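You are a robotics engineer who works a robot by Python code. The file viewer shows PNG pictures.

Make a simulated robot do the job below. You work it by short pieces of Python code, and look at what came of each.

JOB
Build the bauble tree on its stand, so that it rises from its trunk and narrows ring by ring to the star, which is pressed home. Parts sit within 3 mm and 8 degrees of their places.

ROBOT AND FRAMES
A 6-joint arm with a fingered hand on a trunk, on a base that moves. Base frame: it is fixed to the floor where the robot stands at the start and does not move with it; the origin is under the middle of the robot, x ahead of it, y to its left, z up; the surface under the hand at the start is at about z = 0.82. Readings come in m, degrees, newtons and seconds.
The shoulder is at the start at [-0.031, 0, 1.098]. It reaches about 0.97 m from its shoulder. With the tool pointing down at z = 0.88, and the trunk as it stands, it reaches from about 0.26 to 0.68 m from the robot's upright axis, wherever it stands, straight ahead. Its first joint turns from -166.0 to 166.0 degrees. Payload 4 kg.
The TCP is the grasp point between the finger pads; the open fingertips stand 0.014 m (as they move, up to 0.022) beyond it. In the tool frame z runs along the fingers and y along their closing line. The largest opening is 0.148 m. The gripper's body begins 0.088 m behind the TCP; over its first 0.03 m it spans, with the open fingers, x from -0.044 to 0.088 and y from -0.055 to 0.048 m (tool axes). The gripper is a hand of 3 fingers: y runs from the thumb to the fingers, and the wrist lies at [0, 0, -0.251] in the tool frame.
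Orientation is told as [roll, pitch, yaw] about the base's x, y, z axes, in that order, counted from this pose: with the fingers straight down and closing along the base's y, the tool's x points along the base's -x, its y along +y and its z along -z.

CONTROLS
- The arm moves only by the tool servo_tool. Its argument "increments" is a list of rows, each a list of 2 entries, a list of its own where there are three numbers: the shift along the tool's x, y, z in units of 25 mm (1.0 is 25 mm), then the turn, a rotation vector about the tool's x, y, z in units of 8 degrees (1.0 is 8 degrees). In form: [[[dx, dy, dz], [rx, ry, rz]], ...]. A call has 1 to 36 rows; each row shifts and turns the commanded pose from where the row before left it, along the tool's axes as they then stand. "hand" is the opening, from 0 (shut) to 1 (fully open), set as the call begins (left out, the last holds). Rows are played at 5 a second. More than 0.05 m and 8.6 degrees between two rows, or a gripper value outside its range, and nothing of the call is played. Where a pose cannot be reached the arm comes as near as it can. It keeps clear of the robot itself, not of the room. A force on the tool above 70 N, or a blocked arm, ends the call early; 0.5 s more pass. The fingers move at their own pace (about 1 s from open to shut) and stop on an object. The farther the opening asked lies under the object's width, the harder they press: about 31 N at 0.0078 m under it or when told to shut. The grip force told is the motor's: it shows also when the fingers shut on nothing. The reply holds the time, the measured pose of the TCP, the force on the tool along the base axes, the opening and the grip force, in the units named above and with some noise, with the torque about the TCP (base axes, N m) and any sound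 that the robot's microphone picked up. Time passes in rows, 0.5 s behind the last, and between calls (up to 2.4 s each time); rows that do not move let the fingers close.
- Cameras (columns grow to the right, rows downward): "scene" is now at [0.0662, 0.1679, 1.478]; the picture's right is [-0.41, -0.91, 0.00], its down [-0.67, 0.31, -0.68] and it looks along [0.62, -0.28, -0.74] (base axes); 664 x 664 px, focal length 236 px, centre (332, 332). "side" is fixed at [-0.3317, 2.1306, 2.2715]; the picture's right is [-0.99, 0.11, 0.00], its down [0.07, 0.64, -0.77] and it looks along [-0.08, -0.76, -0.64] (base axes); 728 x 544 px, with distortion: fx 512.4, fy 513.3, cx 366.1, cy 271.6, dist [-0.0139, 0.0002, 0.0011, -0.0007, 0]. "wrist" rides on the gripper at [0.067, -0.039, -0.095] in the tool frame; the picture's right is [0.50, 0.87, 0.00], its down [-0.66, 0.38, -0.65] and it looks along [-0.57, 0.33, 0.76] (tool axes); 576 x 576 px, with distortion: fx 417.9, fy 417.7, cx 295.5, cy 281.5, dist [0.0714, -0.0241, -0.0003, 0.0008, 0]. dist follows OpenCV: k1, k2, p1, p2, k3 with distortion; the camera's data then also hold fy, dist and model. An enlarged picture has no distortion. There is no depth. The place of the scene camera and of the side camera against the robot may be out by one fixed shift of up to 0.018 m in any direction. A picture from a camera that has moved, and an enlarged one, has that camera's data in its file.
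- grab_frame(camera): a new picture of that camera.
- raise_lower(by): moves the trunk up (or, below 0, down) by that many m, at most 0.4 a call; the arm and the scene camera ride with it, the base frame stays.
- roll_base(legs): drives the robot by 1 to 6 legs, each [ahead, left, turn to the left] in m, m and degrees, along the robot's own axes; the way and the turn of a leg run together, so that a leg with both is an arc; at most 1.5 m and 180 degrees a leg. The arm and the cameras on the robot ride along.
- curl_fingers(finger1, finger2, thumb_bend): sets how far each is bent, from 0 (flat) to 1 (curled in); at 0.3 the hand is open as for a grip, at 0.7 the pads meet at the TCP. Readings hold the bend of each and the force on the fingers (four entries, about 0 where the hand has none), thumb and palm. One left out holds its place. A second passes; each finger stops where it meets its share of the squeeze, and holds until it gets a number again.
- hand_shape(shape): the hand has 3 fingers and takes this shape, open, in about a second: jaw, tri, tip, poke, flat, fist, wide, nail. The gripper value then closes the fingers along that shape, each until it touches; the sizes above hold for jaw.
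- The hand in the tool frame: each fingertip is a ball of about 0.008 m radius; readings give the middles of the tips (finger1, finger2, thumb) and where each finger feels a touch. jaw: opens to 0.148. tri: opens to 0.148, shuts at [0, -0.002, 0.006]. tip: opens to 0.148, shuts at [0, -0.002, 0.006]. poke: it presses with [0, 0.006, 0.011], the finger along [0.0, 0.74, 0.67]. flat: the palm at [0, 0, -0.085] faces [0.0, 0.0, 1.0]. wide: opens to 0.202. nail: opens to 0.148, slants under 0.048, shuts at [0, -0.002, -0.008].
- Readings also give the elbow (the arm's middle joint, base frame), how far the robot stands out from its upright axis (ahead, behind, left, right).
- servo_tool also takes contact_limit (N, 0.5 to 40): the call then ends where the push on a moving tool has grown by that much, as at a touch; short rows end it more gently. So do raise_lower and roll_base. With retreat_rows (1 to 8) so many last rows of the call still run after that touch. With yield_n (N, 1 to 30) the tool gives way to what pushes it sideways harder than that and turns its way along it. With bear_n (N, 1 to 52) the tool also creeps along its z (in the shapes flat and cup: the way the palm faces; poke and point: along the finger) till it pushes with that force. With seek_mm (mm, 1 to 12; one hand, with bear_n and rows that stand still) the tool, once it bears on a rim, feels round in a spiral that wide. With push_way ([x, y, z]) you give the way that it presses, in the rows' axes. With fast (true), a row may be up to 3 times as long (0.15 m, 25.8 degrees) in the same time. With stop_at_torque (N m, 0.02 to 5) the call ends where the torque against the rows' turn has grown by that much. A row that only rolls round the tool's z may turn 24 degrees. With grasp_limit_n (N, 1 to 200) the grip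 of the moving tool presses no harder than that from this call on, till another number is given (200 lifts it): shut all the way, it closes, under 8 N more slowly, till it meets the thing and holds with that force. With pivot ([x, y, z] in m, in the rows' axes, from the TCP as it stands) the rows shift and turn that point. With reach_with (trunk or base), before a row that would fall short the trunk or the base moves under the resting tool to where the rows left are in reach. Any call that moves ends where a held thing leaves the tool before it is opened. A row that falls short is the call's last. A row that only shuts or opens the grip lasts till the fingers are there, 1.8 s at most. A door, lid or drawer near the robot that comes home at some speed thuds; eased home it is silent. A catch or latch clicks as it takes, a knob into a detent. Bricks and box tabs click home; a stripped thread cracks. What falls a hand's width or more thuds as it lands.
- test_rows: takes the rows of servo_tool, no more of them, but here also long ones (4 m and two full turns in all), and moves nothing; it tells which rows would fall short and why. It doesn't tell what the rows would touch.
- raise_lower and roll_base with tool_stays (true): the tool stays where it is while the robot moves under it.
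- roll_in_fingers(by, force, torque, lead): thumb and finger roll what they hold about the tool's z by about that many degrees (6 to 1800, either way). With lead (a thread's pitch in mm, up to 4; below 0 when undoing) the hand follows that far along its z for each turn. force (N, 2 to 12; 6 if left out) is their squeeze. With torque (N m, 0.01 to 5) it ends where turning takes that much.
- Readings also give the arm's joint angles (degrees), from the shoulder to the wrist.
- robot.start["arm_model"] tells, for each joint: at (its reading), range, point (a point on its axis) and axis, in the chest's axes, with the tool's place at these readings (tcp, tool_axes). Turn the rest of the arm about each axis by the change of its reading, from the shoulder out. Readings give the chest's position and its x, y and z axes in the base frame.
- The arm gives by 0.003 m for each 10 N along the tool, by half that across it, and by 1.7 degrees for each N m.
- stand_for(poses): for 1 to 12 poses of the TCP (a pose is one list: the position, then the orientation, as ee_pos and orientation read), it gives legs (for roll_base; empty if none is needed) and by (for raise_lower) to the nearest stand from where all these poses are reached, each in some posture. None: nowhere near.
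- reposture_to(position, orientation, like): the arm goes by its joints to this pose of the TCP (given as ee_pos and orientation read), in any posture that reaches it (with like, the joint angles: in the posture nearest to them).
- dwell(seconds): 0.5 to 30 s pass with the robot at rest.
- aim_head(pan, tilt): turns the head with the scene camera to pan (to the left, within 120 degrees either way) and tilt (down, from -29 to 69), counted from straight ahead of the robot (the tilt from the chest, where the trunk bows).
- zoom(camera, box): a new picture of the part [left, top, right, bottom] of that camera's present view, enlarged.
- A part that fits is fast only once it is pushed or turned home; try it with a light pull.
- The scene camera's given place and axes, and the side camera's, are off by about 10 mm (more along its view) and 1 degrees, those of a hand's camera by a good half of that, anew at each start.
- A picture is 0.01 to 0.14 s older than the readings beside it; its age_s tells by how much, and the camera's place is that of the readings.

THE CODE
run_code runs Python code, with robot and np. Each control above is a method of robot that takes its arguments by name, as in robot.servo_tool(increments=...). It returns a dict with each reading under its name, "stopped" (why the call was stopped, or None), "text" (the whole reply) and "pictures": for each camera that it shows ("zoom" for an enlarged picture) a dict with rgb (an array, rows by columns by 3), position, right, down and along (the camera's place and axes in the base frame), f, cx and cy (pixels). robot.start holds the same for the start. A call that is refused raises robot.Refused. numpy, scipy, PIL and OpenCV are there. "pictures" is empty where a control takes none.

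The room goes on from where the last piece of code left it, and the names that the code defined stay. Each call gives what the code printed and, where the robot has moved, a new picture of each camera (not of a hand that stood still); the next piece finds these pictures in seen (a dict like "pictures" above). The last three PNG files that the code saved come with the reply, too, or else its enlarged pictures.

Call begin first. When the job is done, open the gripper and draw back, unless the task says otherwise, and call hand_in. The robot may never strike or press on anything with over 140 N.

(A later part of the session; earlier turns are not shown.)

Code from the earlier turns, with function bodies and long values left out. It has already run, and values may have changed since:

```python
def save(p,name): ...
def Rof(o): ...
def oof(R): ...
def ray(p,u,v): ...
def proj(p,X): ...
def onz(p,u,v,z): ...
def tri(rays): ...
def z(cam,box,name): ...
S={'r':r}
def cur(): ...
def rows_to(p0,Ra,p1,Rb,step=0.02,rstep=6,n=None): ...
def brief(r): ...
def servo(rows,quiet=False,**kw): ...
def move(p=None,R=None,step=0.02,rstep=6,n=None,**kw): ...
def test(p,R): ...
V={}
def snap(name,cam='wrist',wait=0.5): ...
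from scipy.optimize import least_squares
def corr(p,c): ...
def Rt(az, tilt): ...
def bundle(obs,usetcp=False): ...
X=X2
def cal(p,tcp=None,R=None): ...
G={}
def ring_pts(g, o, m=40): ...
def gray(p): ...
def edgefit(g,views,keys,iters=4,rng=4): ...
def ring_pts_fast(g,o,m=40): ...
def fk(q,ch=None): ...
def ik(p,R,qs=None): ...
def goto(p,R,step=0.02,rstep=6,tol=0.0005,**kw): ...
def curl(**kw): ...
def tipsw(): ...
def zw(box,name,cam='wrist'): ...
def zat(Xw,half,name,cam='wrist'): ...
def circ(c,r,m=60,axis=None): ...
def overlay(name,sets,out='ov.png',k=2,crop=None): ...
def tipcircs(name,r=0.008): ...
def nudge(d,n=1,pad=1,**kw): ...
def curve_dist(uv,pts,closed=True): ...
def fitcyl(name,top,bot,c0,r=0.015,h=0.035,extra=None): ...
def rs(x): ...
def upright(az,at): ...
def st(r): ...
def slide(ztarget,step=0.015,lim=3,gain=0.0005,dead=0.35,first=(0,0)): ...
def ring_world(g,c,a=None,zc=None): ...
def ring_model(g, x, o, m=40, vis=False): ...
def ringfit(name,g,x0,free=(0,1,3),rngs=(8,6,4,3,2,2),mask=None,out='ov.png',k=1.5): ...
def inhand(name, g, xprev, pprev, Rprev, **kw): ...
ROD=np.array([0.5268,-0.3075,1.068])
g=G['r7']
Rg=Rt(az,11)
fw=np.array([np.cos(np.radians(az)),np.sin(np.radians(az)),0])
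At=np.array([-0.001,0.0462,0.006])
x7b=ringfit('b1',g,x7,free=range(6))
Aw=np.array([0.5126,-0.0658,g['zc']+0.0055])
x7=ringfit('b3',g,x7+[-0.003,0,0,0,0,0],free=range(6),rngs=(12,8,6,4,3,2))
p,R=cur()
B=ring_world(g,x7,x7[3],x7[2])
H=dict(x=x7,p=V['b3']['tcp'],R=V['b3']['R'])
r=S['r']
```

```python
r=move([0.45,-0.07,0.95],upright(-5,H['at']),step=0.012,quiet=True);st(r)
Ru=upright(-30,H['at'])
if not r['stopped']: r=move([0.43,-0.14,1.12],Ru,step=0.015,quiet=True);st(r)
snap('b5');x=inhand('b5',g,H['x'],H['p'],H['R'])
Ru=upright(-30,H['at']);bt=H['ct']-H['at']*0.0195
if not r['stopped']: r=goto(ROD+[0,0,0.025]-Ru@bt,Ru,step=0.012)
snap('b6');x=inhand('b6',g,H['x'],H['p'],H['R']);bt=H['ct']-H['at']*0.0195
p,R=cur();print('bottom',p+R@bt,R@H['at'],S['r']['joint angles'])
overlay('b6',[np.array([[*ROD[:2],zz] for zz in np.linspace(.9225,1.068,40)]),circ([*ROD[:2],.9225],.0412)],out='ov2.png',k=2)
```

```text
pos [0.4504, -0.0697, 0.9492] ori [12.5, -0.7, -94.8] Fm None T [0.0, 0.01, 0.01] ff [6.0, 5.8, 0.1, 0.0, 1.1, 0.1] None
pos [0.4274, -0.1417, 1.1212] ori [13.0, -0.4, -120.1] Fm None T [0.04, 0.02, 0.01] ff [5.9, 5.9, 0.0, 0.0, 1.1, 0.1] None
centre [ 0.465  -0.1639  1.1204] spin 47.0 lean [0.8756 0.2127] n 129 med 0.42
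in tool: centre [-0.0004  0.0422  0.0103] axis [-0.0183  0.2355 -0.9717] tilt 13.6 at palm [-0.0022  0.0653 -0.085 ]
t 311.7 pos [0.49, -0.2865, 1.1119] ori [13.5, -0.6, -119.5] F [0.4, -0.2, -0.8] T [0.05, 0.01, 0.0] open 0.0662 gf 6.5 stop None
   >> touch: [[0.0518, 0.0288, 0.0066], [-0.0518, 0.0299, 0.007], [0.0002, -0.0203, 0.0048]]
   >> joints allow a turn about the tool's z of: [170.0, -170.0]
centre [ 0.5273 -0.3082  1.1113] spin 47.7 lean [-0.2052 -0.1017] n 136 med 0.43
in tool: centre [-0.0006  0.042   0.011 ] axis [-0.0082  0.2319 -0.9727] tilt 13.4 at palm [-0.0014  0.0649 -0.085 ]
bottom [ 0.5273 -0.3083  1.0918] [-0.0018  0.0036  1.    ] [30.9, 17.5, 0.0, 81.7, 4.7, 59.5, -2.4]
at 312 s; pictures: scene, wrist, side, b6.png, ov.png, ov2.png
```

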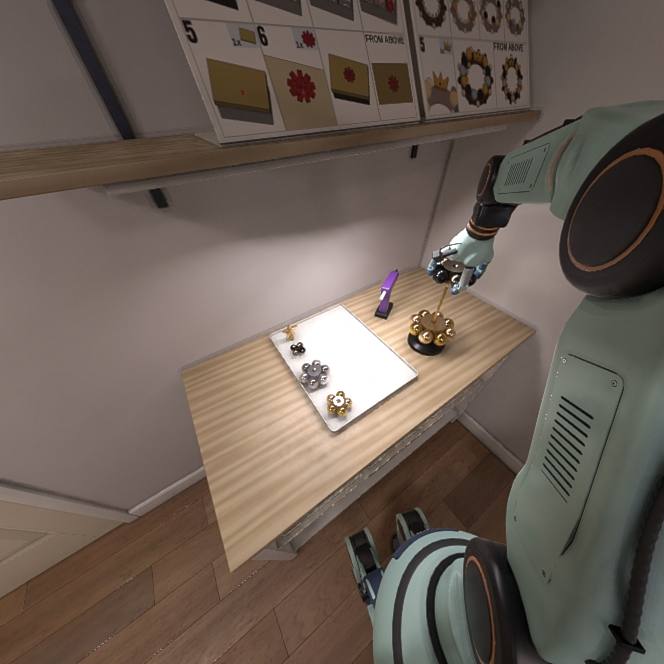

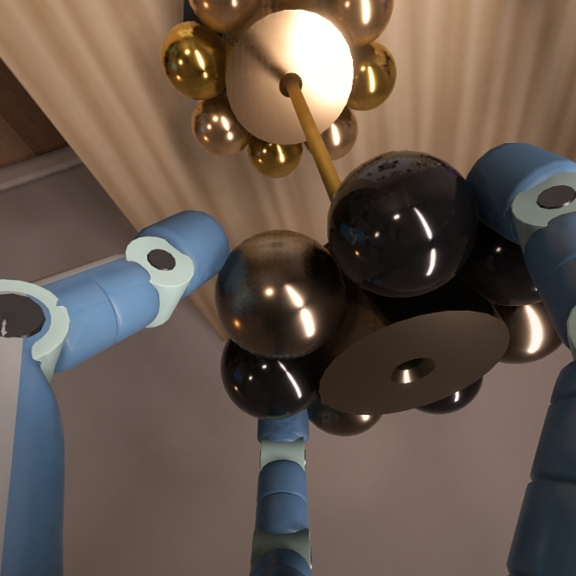

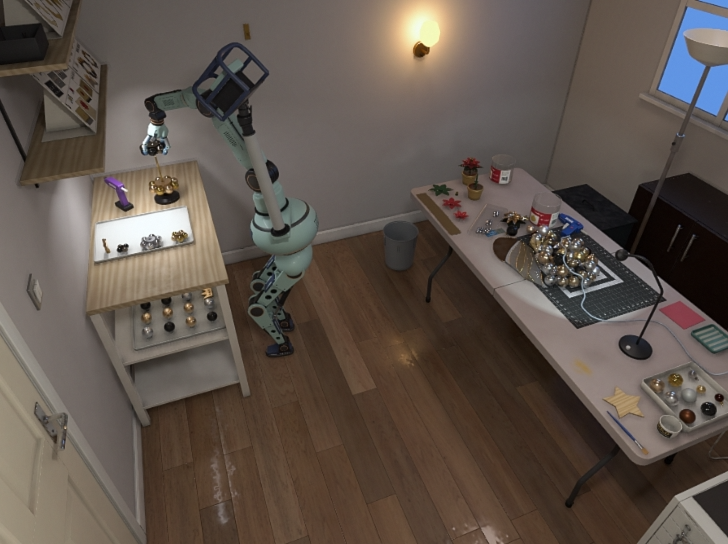

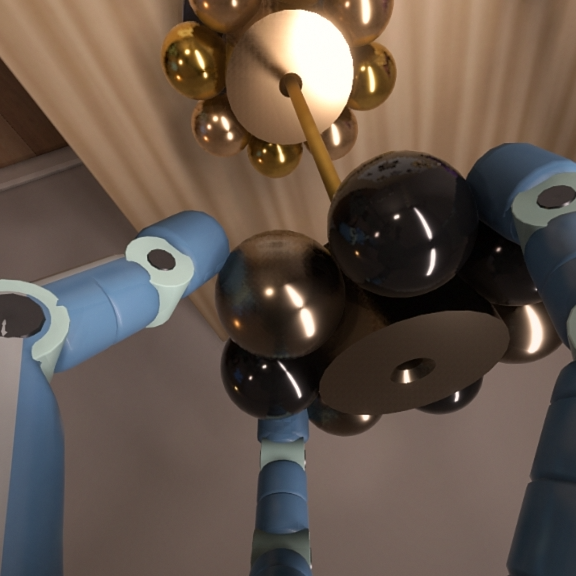

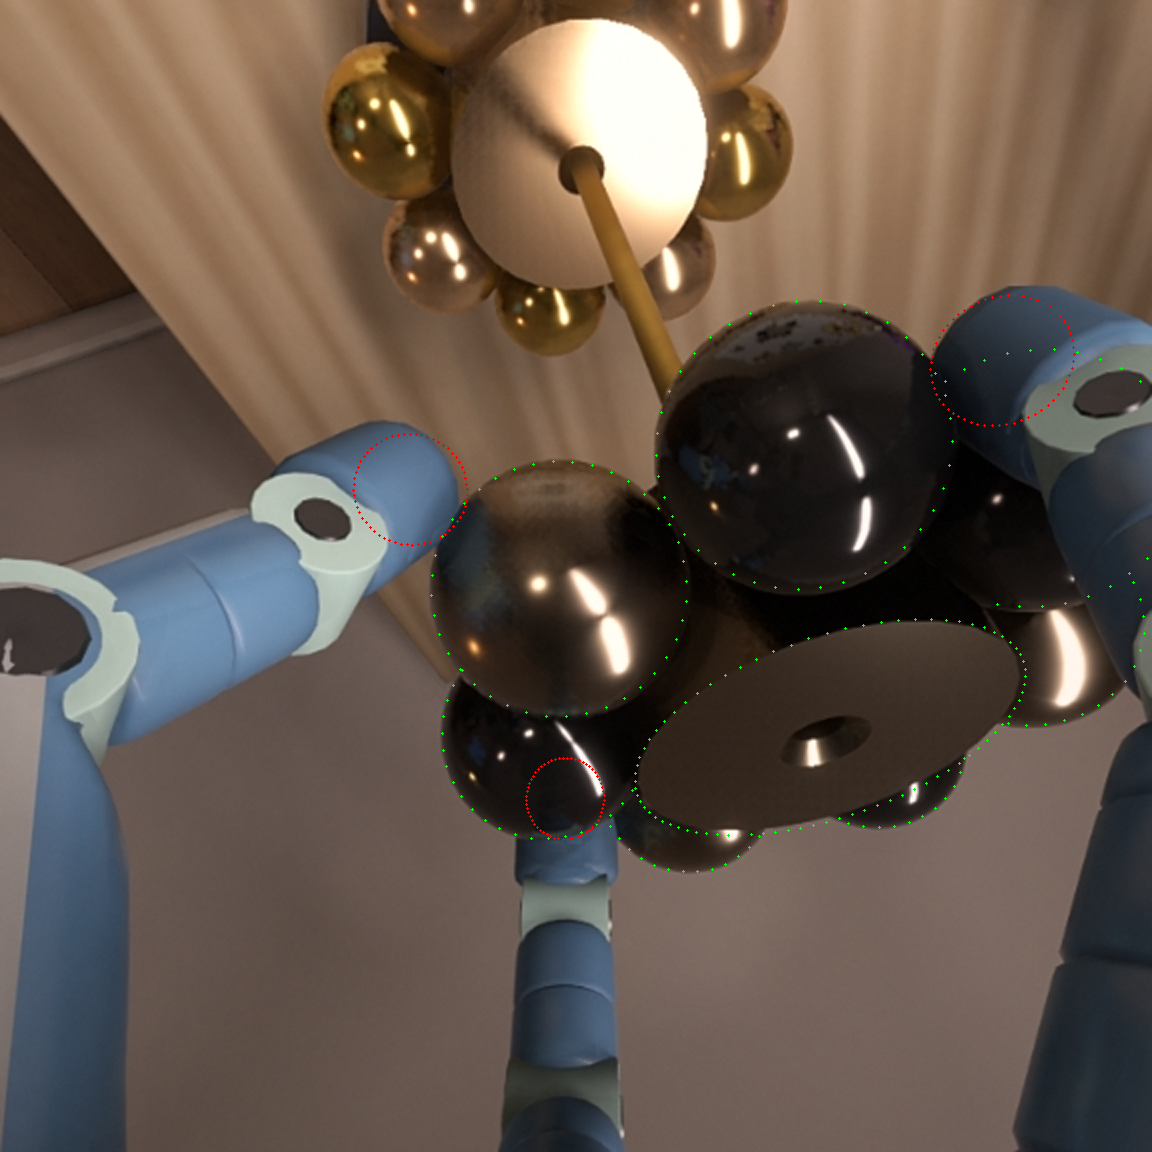

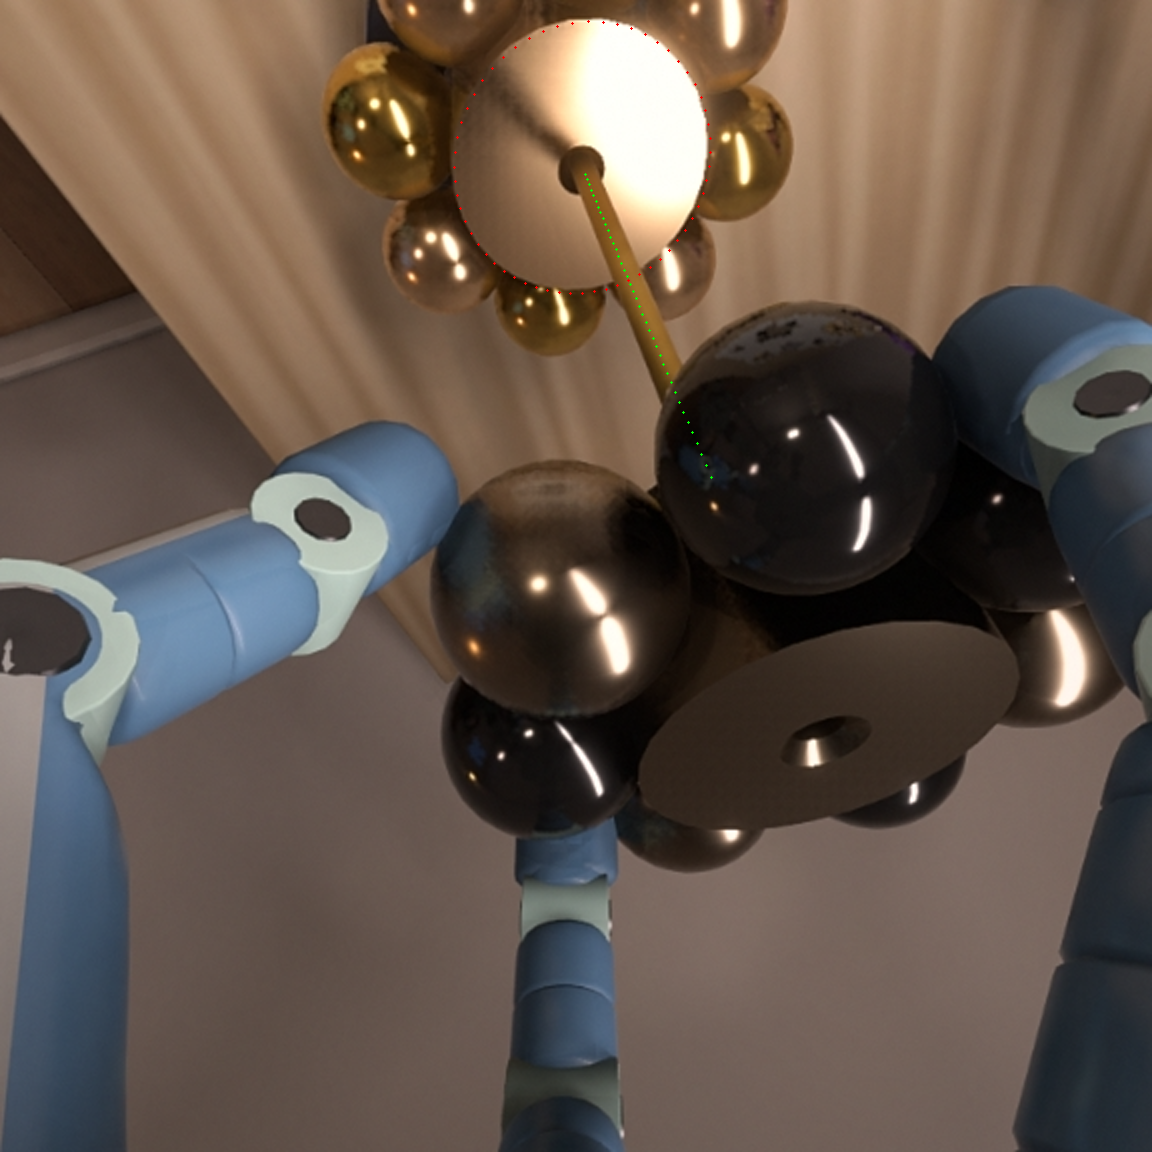

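```python
r=nudge([-0.0007,0.0008,-0.015],n=3,pad=2,quiet=True);st(r)
r=slide(1.04,step=0.012,lim=2.5)
if not r['stopped']: r=slide(0.953,step=0.015,lim=2.5)
if not r['stopped']:
    r=nudge([0,0,-0.015],n=15,pad=2,contact_limit=2.0,quiet=True);st(r)
S['r']=robot.dwell(seconds=1);st(S['r'])
snap('b7');x=inhand('b7',g,H['x'],H['p'],H['R'])
```

```text
pos [0.4904, -0.2853, 1.0983] ori [13.5, -0.6, -119.5] Fm [0.36, 0.42, -0.63] T [0.01, -0.03, -0.04] ff [5.9, 6.0, 0.0, 0.0, 1.1, 0.0] None
pos [0.49, -0.2857, 1.0846] ori [13.5, -0.6, -119.5] Fm [0.08, -0.38, -0.91] T [0.02, 0.03, 0.01] ff [5.8, 6.1, 0.1, 0.0, 1.1, 0.1] None
pos [0.4899, -0.2845, 1.0741] ori [13.5, -0.6, -119.5] Fm [-0.29, 0.76, -0.19] T [0.0, -0.01, 0.05] ff [6.3, 6.1, 0.0, 0.0, 1.2, 0.1] None
pos [0.4897, -0.2853, 1.061] ori [13.5, -0.6, -119.5] Fm [-0.03, 0.37, -0.45] T [0.04, -0.01, -0.01] ff [6.3, 6.3, 0.0, 0.0, 1.1, 0.1] None
pos [0.4907, -0.2854, 1.0501] ori [13.5, -0.6, -119.5] Fm [-0.3, 0.38, -0.3] T [0.08, 0.01, 0.0] ff [6.3, 6.4, 0.0, 0.0, 1.2, 0.0] None
pos [0.4908, -0.286, 1.0409] ori [13.6, -0.6, -119.5] Fm [-0.75, 1.46, -0.15] T [0.01, 0.0, 0.01] ff [6.4, 6.5, 0.1, 0.1, 1.6, 0.1] None
pos [0.4895, -0.2858, 1.0262] ori [13.6, -0.6, -119.4] Fm [-1.1, 1.34, -0.06] T [-0.02, -0.05, 0.07] ff [6.9, 6.5, 0.0, 0.1, 1.5, 0.1] None
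pos [0.491, -0.2853, 1.0098] ori [13.5, -0.6, -119.5] Fm [0.05, 0.1, -0.45] T [0.02, 0.04, 0.0] ff [6.7, 7.1, 0.0, 0.0, 1.1, 0.0] None
pos [0.4882, -0.2855, 0.9951] ori [13.5, -0.6, -119.5] Fm [0.67, 0.27, -0.74] T [0.03, 0.04, 0.01] ff [7.1, 7.0, 0.0, 0.0, 1.0, 0.0] None
pos [0.4892, -0.2859, 0.9799] ori [13.6, -0.6, -119.5] Fm [0.37, 0.55, -0.56] T [0.02, 0.01, 0.0] ff [7.2, 7.0, 0.0, 0.0, 1.1, 0.1] None
pos [0.4892, -0.2864, 0.965] ori [13.5, -0.6, -119.5] Fm [-0.05, -0.02, -0.6] T [0.01, 0.05, -0.01] ff [7.1, 7.1, 0.0, 0.0, 1.2, 0.0] None
pos [0.4892, -0.2858, 0.9534] ori [13.5, -0.6, -119.5] Fm [-0.14, -0.15, -0.61] T [-0.01, 0.01, 0.0] ff [7.2, 7.3, 0.0, 0.1, 1.1, 0.0] None
t 334.5 pos [0.4903, -0.2852, 0.9456] ori [13.7, -0.7, -119.5] F [0.0, 0.6, 0.6] T [0.01, -0.04, -0.03] open 0.066 gf 8.0 stop stopped in row 10: the force on the tool changed by as much as was asked; the commanded pose now lies on the row's line, as far along as the tool got
   >> touch: [[0.0514, 0.0283, 0.008], [-0.0519, 0.0297, 0.0081], [-0.0007, -0.0225, 0.0047]]
   >> joints allow a turn about the tool's z of: [170.0, -170.0]
   >> stopped in row 10: the force on the tool changed by as much as was asked; the commanded pose now lies on the row's line, as far along as the tool got
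pos [0.4903, -0.2852, 0.9456] ori [13.7, -0.7, -119.5] Fm None T [0.01, -0.04, -0.03] ff [7.4, 7.4, 0.0, 0.0, 1.0, 0.1] stopped in row 10: the force on the tool changed by as much as was asked; the commanded pose now lies on the row's line, as far along as the tool got
pos [0.4903, -0.2852, 0.9457] ori [13.8, -0.5, -119.6] Fm [-0.28, 0.57, 0.91] T [-0.07, -0.03, 0.0] ff [7.3, 7.4, 0.0, 0.1, 1.1, 0.1] None
centre [ 0.5274 -0.3062  0.9449] spin 48.1 lean [0.4472 0.168 ] n 130 med 0.49
in tool: centre [0.0001 0.0413 0.0109] axis [-0.0141  0.2447 -0.9695] tilt 14.2 at palm [-0.0013  0.0655 -0.085 ]
at 336 s; pictures: scene, wrist, side, b7.png, ov.png
```

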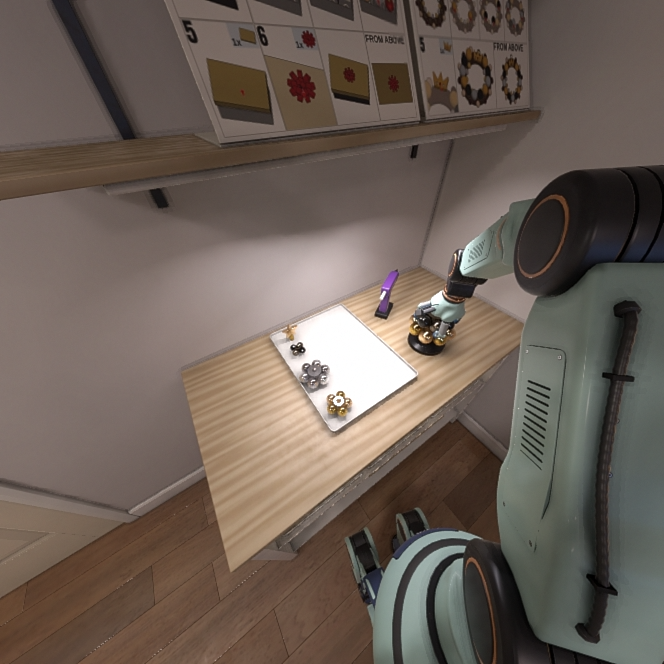

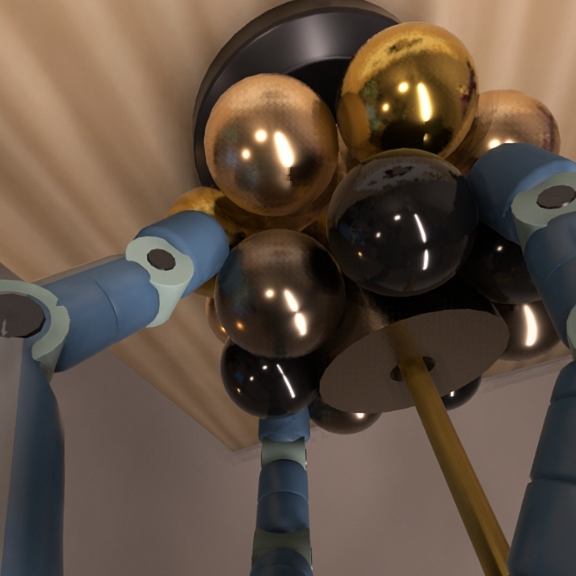

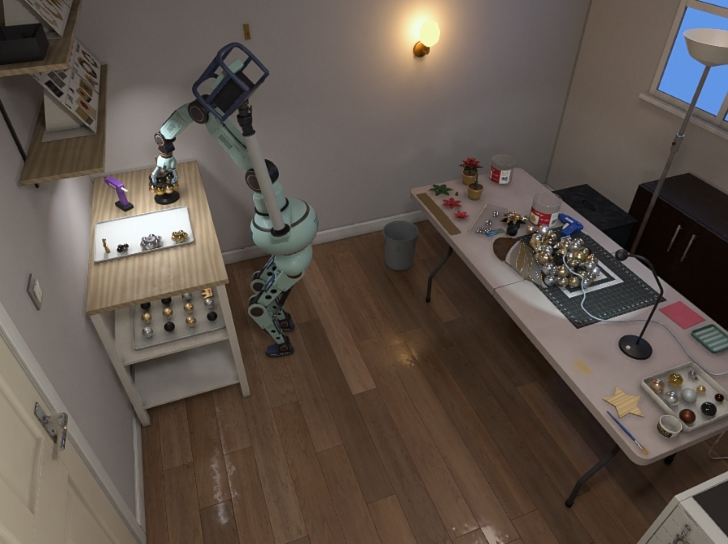

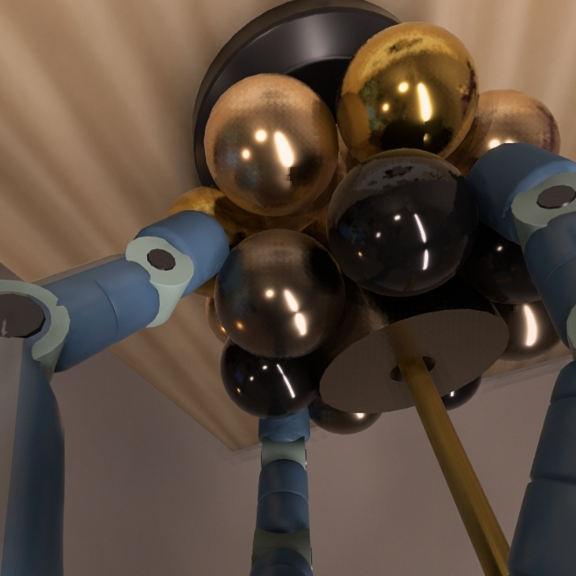

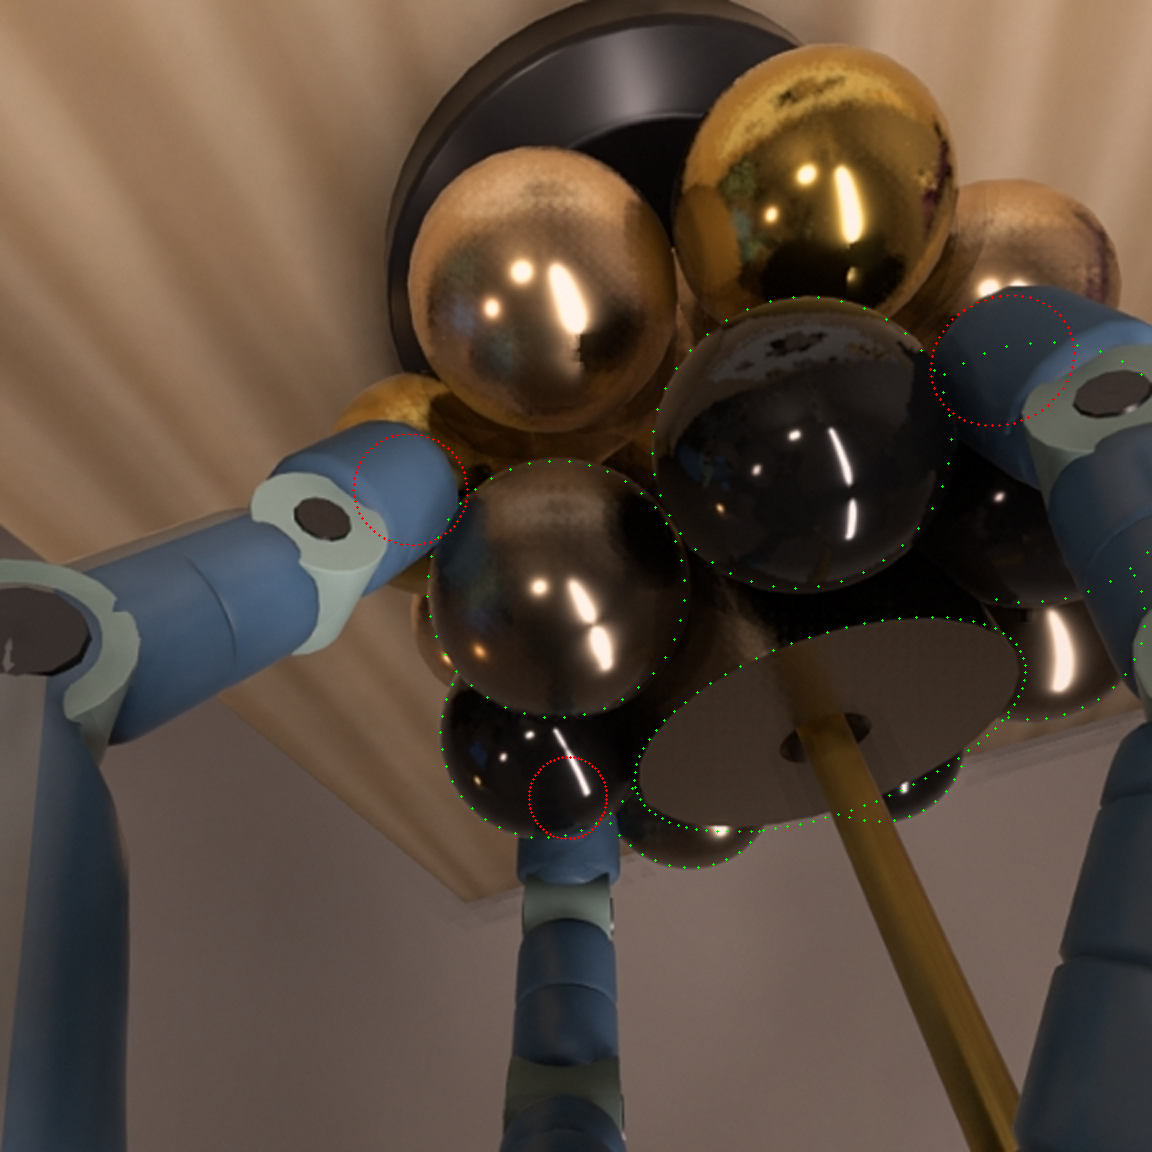

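```python
fw=np.array([np.cos(np.radians(-30)),np.sin(np.radians(-30)),0])
print(S['r']['bend'])
curl(thumb_bend=0.55)
for b,d in [(0.385,0.0015),(0.365,0.002),(0.34,0.002),(0.31,0.002)]:
    r=nudge(-fw*d,n=1,pad=0,quiet=True)
    curl(finger1=b,finger2=b)
S['r']=robot.dwell(seconds=0.5);st(S['r'])
r=nudge([0,0,0.04],n=10,contact_limit=3,quiet=True);st(r)
if not r['stopped']: r=nudge(-fw*0.08+[0,0,0.04],n=8,quiet=True);st(r)
snap('b8');x=ringfit('b8',G['r8'],[0.5268,-0.3066,0.9004,np.radians(37.5),0,0],free=range(6));x=ringfit('b8',g,H['x'],free=range(6))
```

```text
[0.4, 0.4, 0.59]
bend [0.4, 0.4, 0.55] tips [[0.0568, 0.0297, 0.0072], [-0.0563, 0.0299, 0.0072], [-0.0007, -0.0356, 0.0057]] ff [7.1, 7.2, 0.1, 0.1, 0.1, 0.1] gf 7.2 F [-0.8, -0.1, 1.0] None
bend [0.38, 0.38, 0.55] tips [[0.0598, 0.0316, 0.0068], [-0.0594, 0.0321, 0.0072], [-0.0007, -0.0356, 0.0057]] ff [0.1, 0.1, 0.1, 0.0, 0.0, 0.0] gf 0.1 F [0.1, 0.3, -0.1] None
bend [0.36, 0.36, 0.55] tips [[0.0615, 0.0351, 0.006], [-0.0605, 0.0348, 0.0062], [-0.0007, -0.0356, 0.0057]] ff [0.1, 0.0, 0.0, 0.1, 0.0, 0.1] gf 0.1 F [-0.3, 0.3, -0.3] None
bend [0.34, 0.34, 0.55] tips [[0.0651, 0.0372, 0.0053], [-0.0636, 0.0376, 0.006], [-0.0007, -0.0356, 0.0057]] ff [0.0, 0.0, 0.0, 0.0, 0.1, 0.0] gf 0.0 F [-0.1, 0.3, 0.3] None
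bend [0.31, 0.31, 0.55] tips [[0.0698, 0.0402, 0.0061], [-0.0693, 0.0405, 0.0065], [0.0001, -0.0339, 0.0051]] ff [0.1, 0.0, 0.0, 0.1, 0.1, 0.0] gf 0.0 F [0.5, -0.5, 0.5] None
pos [0.4819, -0.2829, 0.9454] ori [13.8, -0.5, -119.6] Fm [0.13, 0.03, -0.03] T [-0.02, -0.02, 0.02] ff [0.0, 0.0, 0.0, 0.0, 0.1, 0.1] None
pos [0.4829, -0.282, 0.9855] ori [13.8, -0.5, -119.6] Fm None T [-0.02, 0.0, -0.01] ff [0.1, 0.0, 0.0, 0.1, 0.1, 0.0] None
pos [0.4157, -0.2422, 1.0247] ori [13.8, -0.5, -119.6] Fm None T [0.01, 0.04, 0.02] ff [0.1, 0.0, 0.1, 0.0, 0.0, 0.1] None
centre [ 0.527  -0.3057  0.9019] spin 37.4 lean [ 0.3781 -0.3894] n 133 med 0.55
centre [ 0.5259 -0.3046  0.9447] spin 47.3 lean [ 0.3855 -0.1309] n 195 med 0.45
at 349 s; pictures: scene, wrist, side, b8.png, ov.png
```

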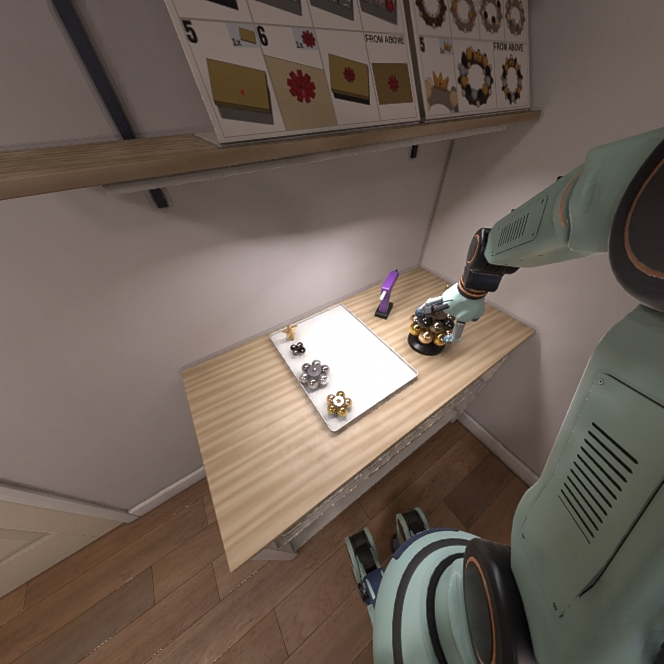

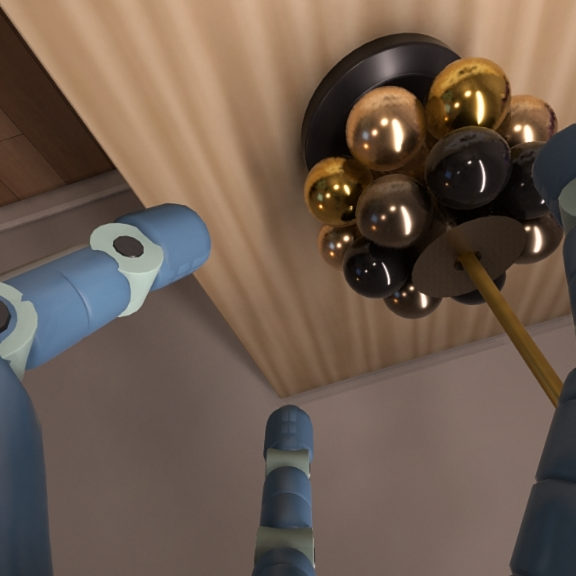

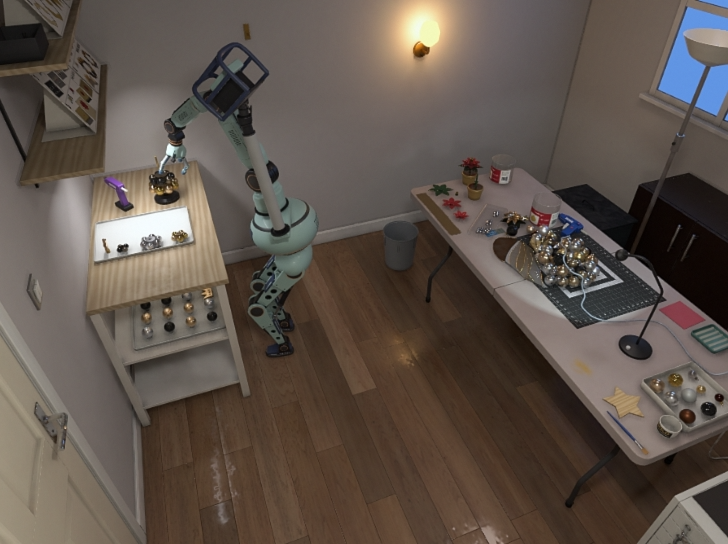

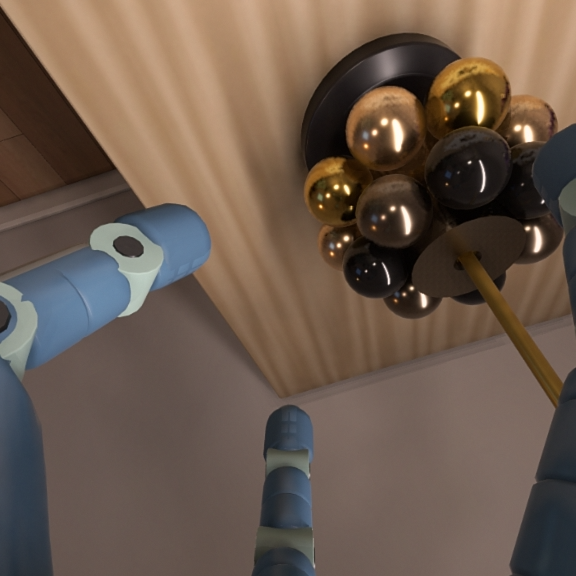

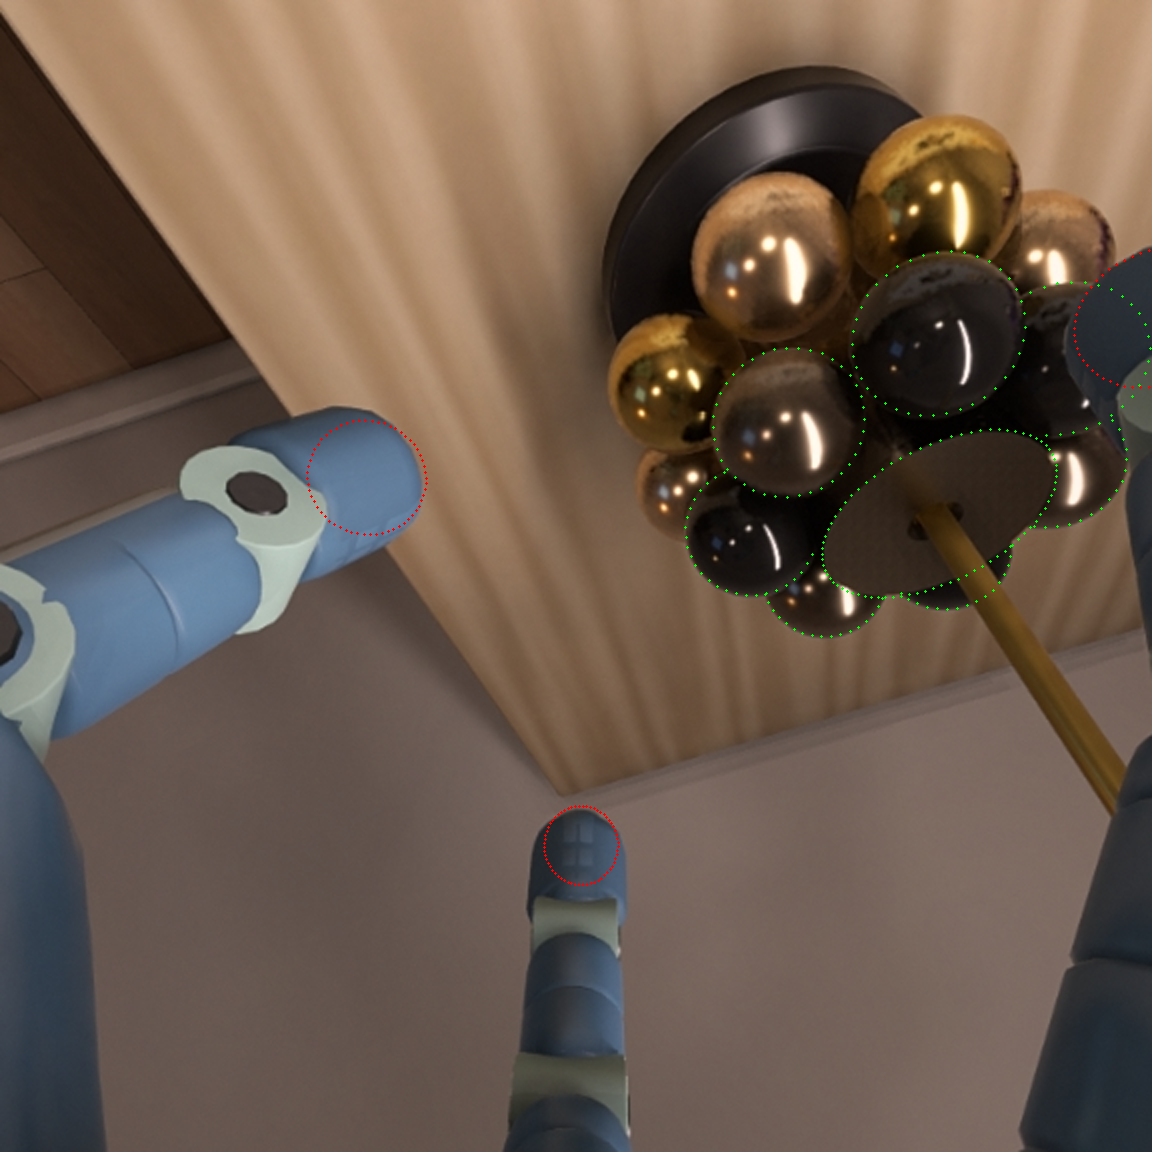

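```python
move([0.40,-0.08,1.02],Rt(-10,5),quiet=True)
S['r']=robot.dwell(seconds=0.5)
ps2=dict(robot.grab_frame(camera='scene')['pictures']['scene'])
pA=robot.zoom(camera='side',box=[0,30,240,320])['pictures']['zoom'];save(pA,'sA.png')
pB=robot.zoom(camera='scene',box=[0,60,560,460])['pictures']['zoom'];save(pB,'sB.png')
print({k:v for k,v in ps2.items() if k!='rgb'})
```

```text
{'position': array([0.0734, 0.1777, 1.4824]), 'right': array([-0.3075, -0.9515,  0.    ]), 'down': array([-0.6729,  0.2175, -0.707 ]), 'along': array([ 0.6728, -0.2174, -0.7072]), 'f': 236.0, 'cx': 332.0, 'cy': 332.0, 'age_s': 0.086}
at 351 s; pictures: scene, wrist, side, sA.png, sB.png
```

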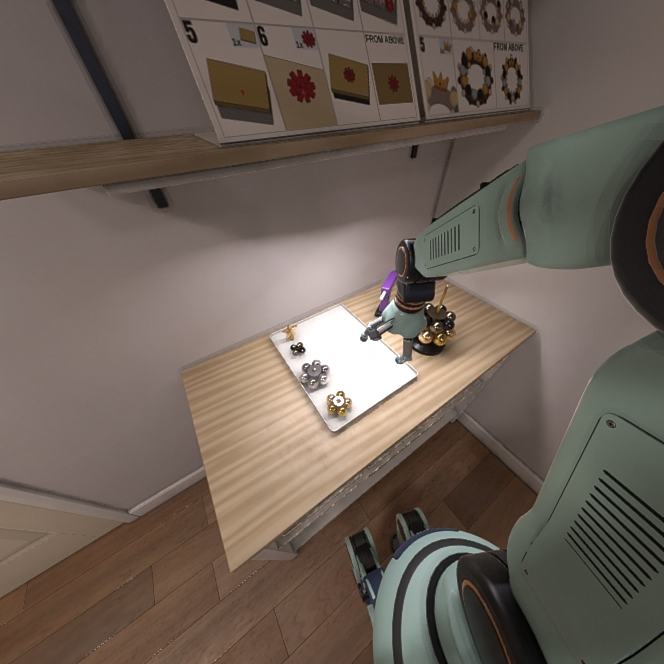

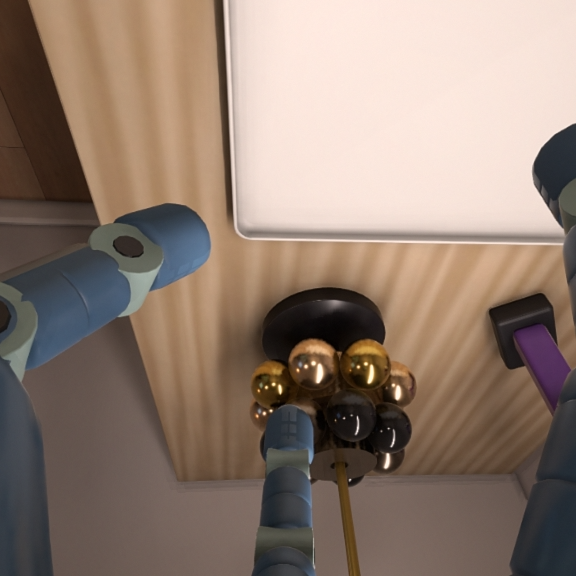

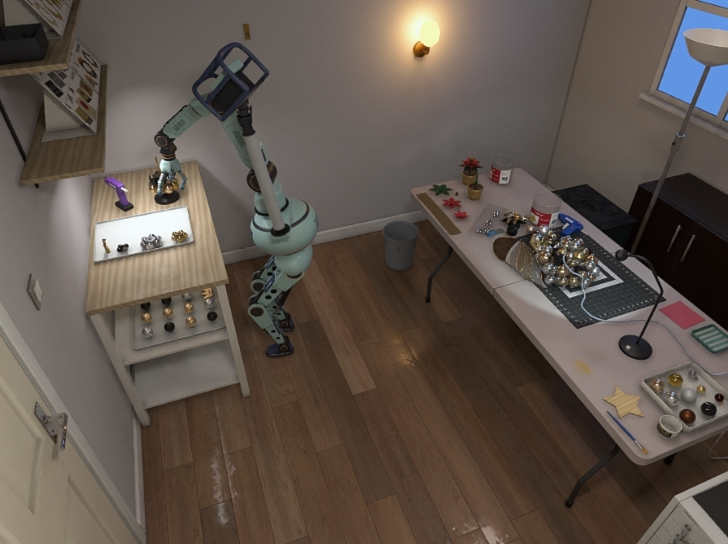

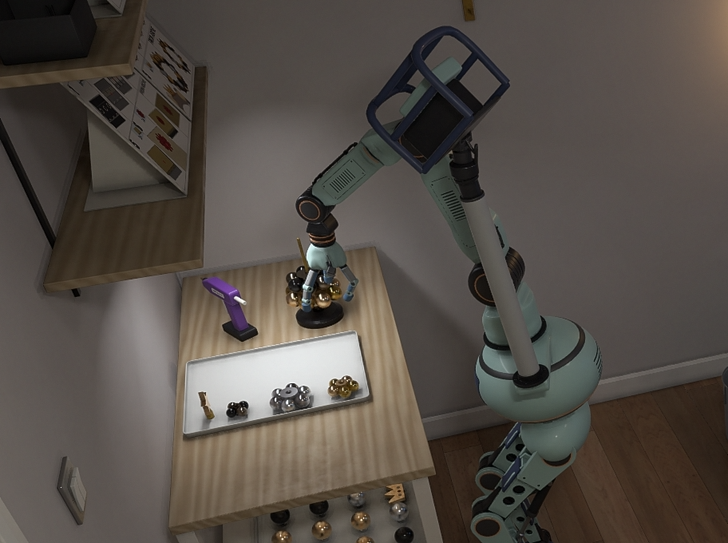

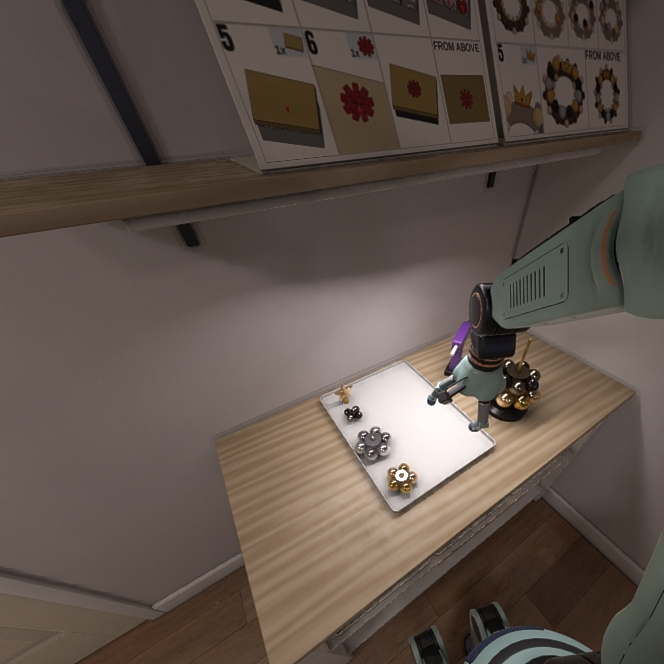

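```python
K3=np.array([(0.4094,-0.1976,0.833),(0.3171,0.1152,0.832),(0.74,0.2379,0.831),(0.8235,-0.0792,0.831),(0.5089,0.1159,0.86),(0.3879,0.0755,0.8545),(0.527,-0.307,1.068),(0.6699,-0.1788,0.9475)])
def calib(p,uv):
    f=lambda c:np.r_[(proj(corr(p,c),K3)-uv).ravel(),c[:3]/0.012,c[3:]/0.015]
    s=least_squares(f,np.zeros(6),x_scale=0.01);print(s.x,np.sqrt(np.mean(s.fun[:-6]**2)));return s.x
CSIDE=calib(pA,np.array([(357,332),(371,397),(183,434),(187,362),(290,391),(344,380),(298.5,239),(244,302)]))
CSCENE=calib(pB,np.array([(495,445),(396,511),(319,398),(405,362),(373,438),(401.5,475.5),(529,339),(453,353)]))
qa,qb=corr(pA,CSIDE),corr(pB,CSCENE)
def plane(q,a,b):
    o,d1=ray(q,*a);_,d2=ray(q,*b);n=np.cross(d1,d2);n/=np.linalg.norm(n);return n,n@o
n1,c1=plane(qa,(203,267),(207,74));n2,c2=plane(qb,(0,236),(638,142));n3,c3=plane(qb,(135,230),(600,155))
for y in [0.2,0,-0.2,-0.3,-0.4]:
    print(y,'front bottom edge',np.linalg.solve([n1,n2,[0,1,0]],[c1,c2,y]),'strip',np.linalg.solve([n1,n3,[0,1,0]],[c1,c3,y]))
q=cal(V['v0'],*cur());w=fk(S['r']['joint angles'])[2][5];print('wrist',w,proj(qa,w),np.linalg.norm(w-qa['position'])/qa['f']*17)
```

```text
[-0.0182  0.0058  0.001   0.0039 -0.01   -0.0147] 1.0130287084953462
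[-0.0026  0.0094  0.0021 -0.0067 -0.0224  0.0091] 0.9459017141323914
0.2 front bottom edge [0.5233 0.2    1.4016] strip [0.5277 0.2    1.3885]
0 front bottom edge [0.58   0.     1.4027] strip [0.5845 0.     1.3892]
-0.2 front bottom edge [ 0.6367 -0.2     1.4038] strip [ 0.6413 -0.2     1.39  ]
-0.3 front bottom edge [ 0.6651 -0.3     1.4043] strip [ 0.6697 -0.3     1.3904]
-0.4 front bottom edge [ 0.6934 -0.4     1.4049] strip [ 0.6981 -0.4     1.3908]
wrist [ 0.3803 -0.075   1.2707] [[318.3767 202.4736]] 0.04500169574537284
at 351 s; pictures: none, as the robot has not moved
```

```python
g=G['r6'];az=6;Rg=Rt(az,0)
move([0.48,0.07,0.96],Rg,hand=0.7,quiet=True)
At=np.array([-0.001,0,0.006]);Aw=np.array([*X['r6'][:2],g['zc']+0.003])
goto(Aw+[0,0,0.045]-Rg@At,Rg,step=0.012)
snap('c1');x6=ringfit('c1',g,[*X['r6'][:2],g['zc'],g['a'],0,0]);x6=ringfit('c1',g,x6,free=range(6));print(S['r']['fingertips'],S['r']['joint angles'],S['r']['shape'])
```

```text
t 357.1 pos [0.5099, 0.1162, 0.8965] ori [0.0, -0.2, -84.0] F [0.8, -0.1, -0.1] T [0.0, 0.0, 0.03] open 0.1068 gf 0.2 stop None
   >> joints allow a turn about the tool's z of: [160.0, -180.0]
centre [0.5092 0.1159 0.8423] spin 35.9 lean [0. 0.] n 171 med 0.55
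centre [0.5088 0.1163 0.8428] spin 35.6 lean [1.1056 1.0857] n 184 med 0.47
[[0.0523, 0.0302, 0.0066], [-0.0516, 0.0303, 0.0061], [-0.0009, -0.0596, 0.0051]] [-12.5, 32.4, 0.0, 92.1, -2.9, 46.9, 8.3] jaw
at 358 s; pictures: scene, wrist, side, c1.png, ov.png
```

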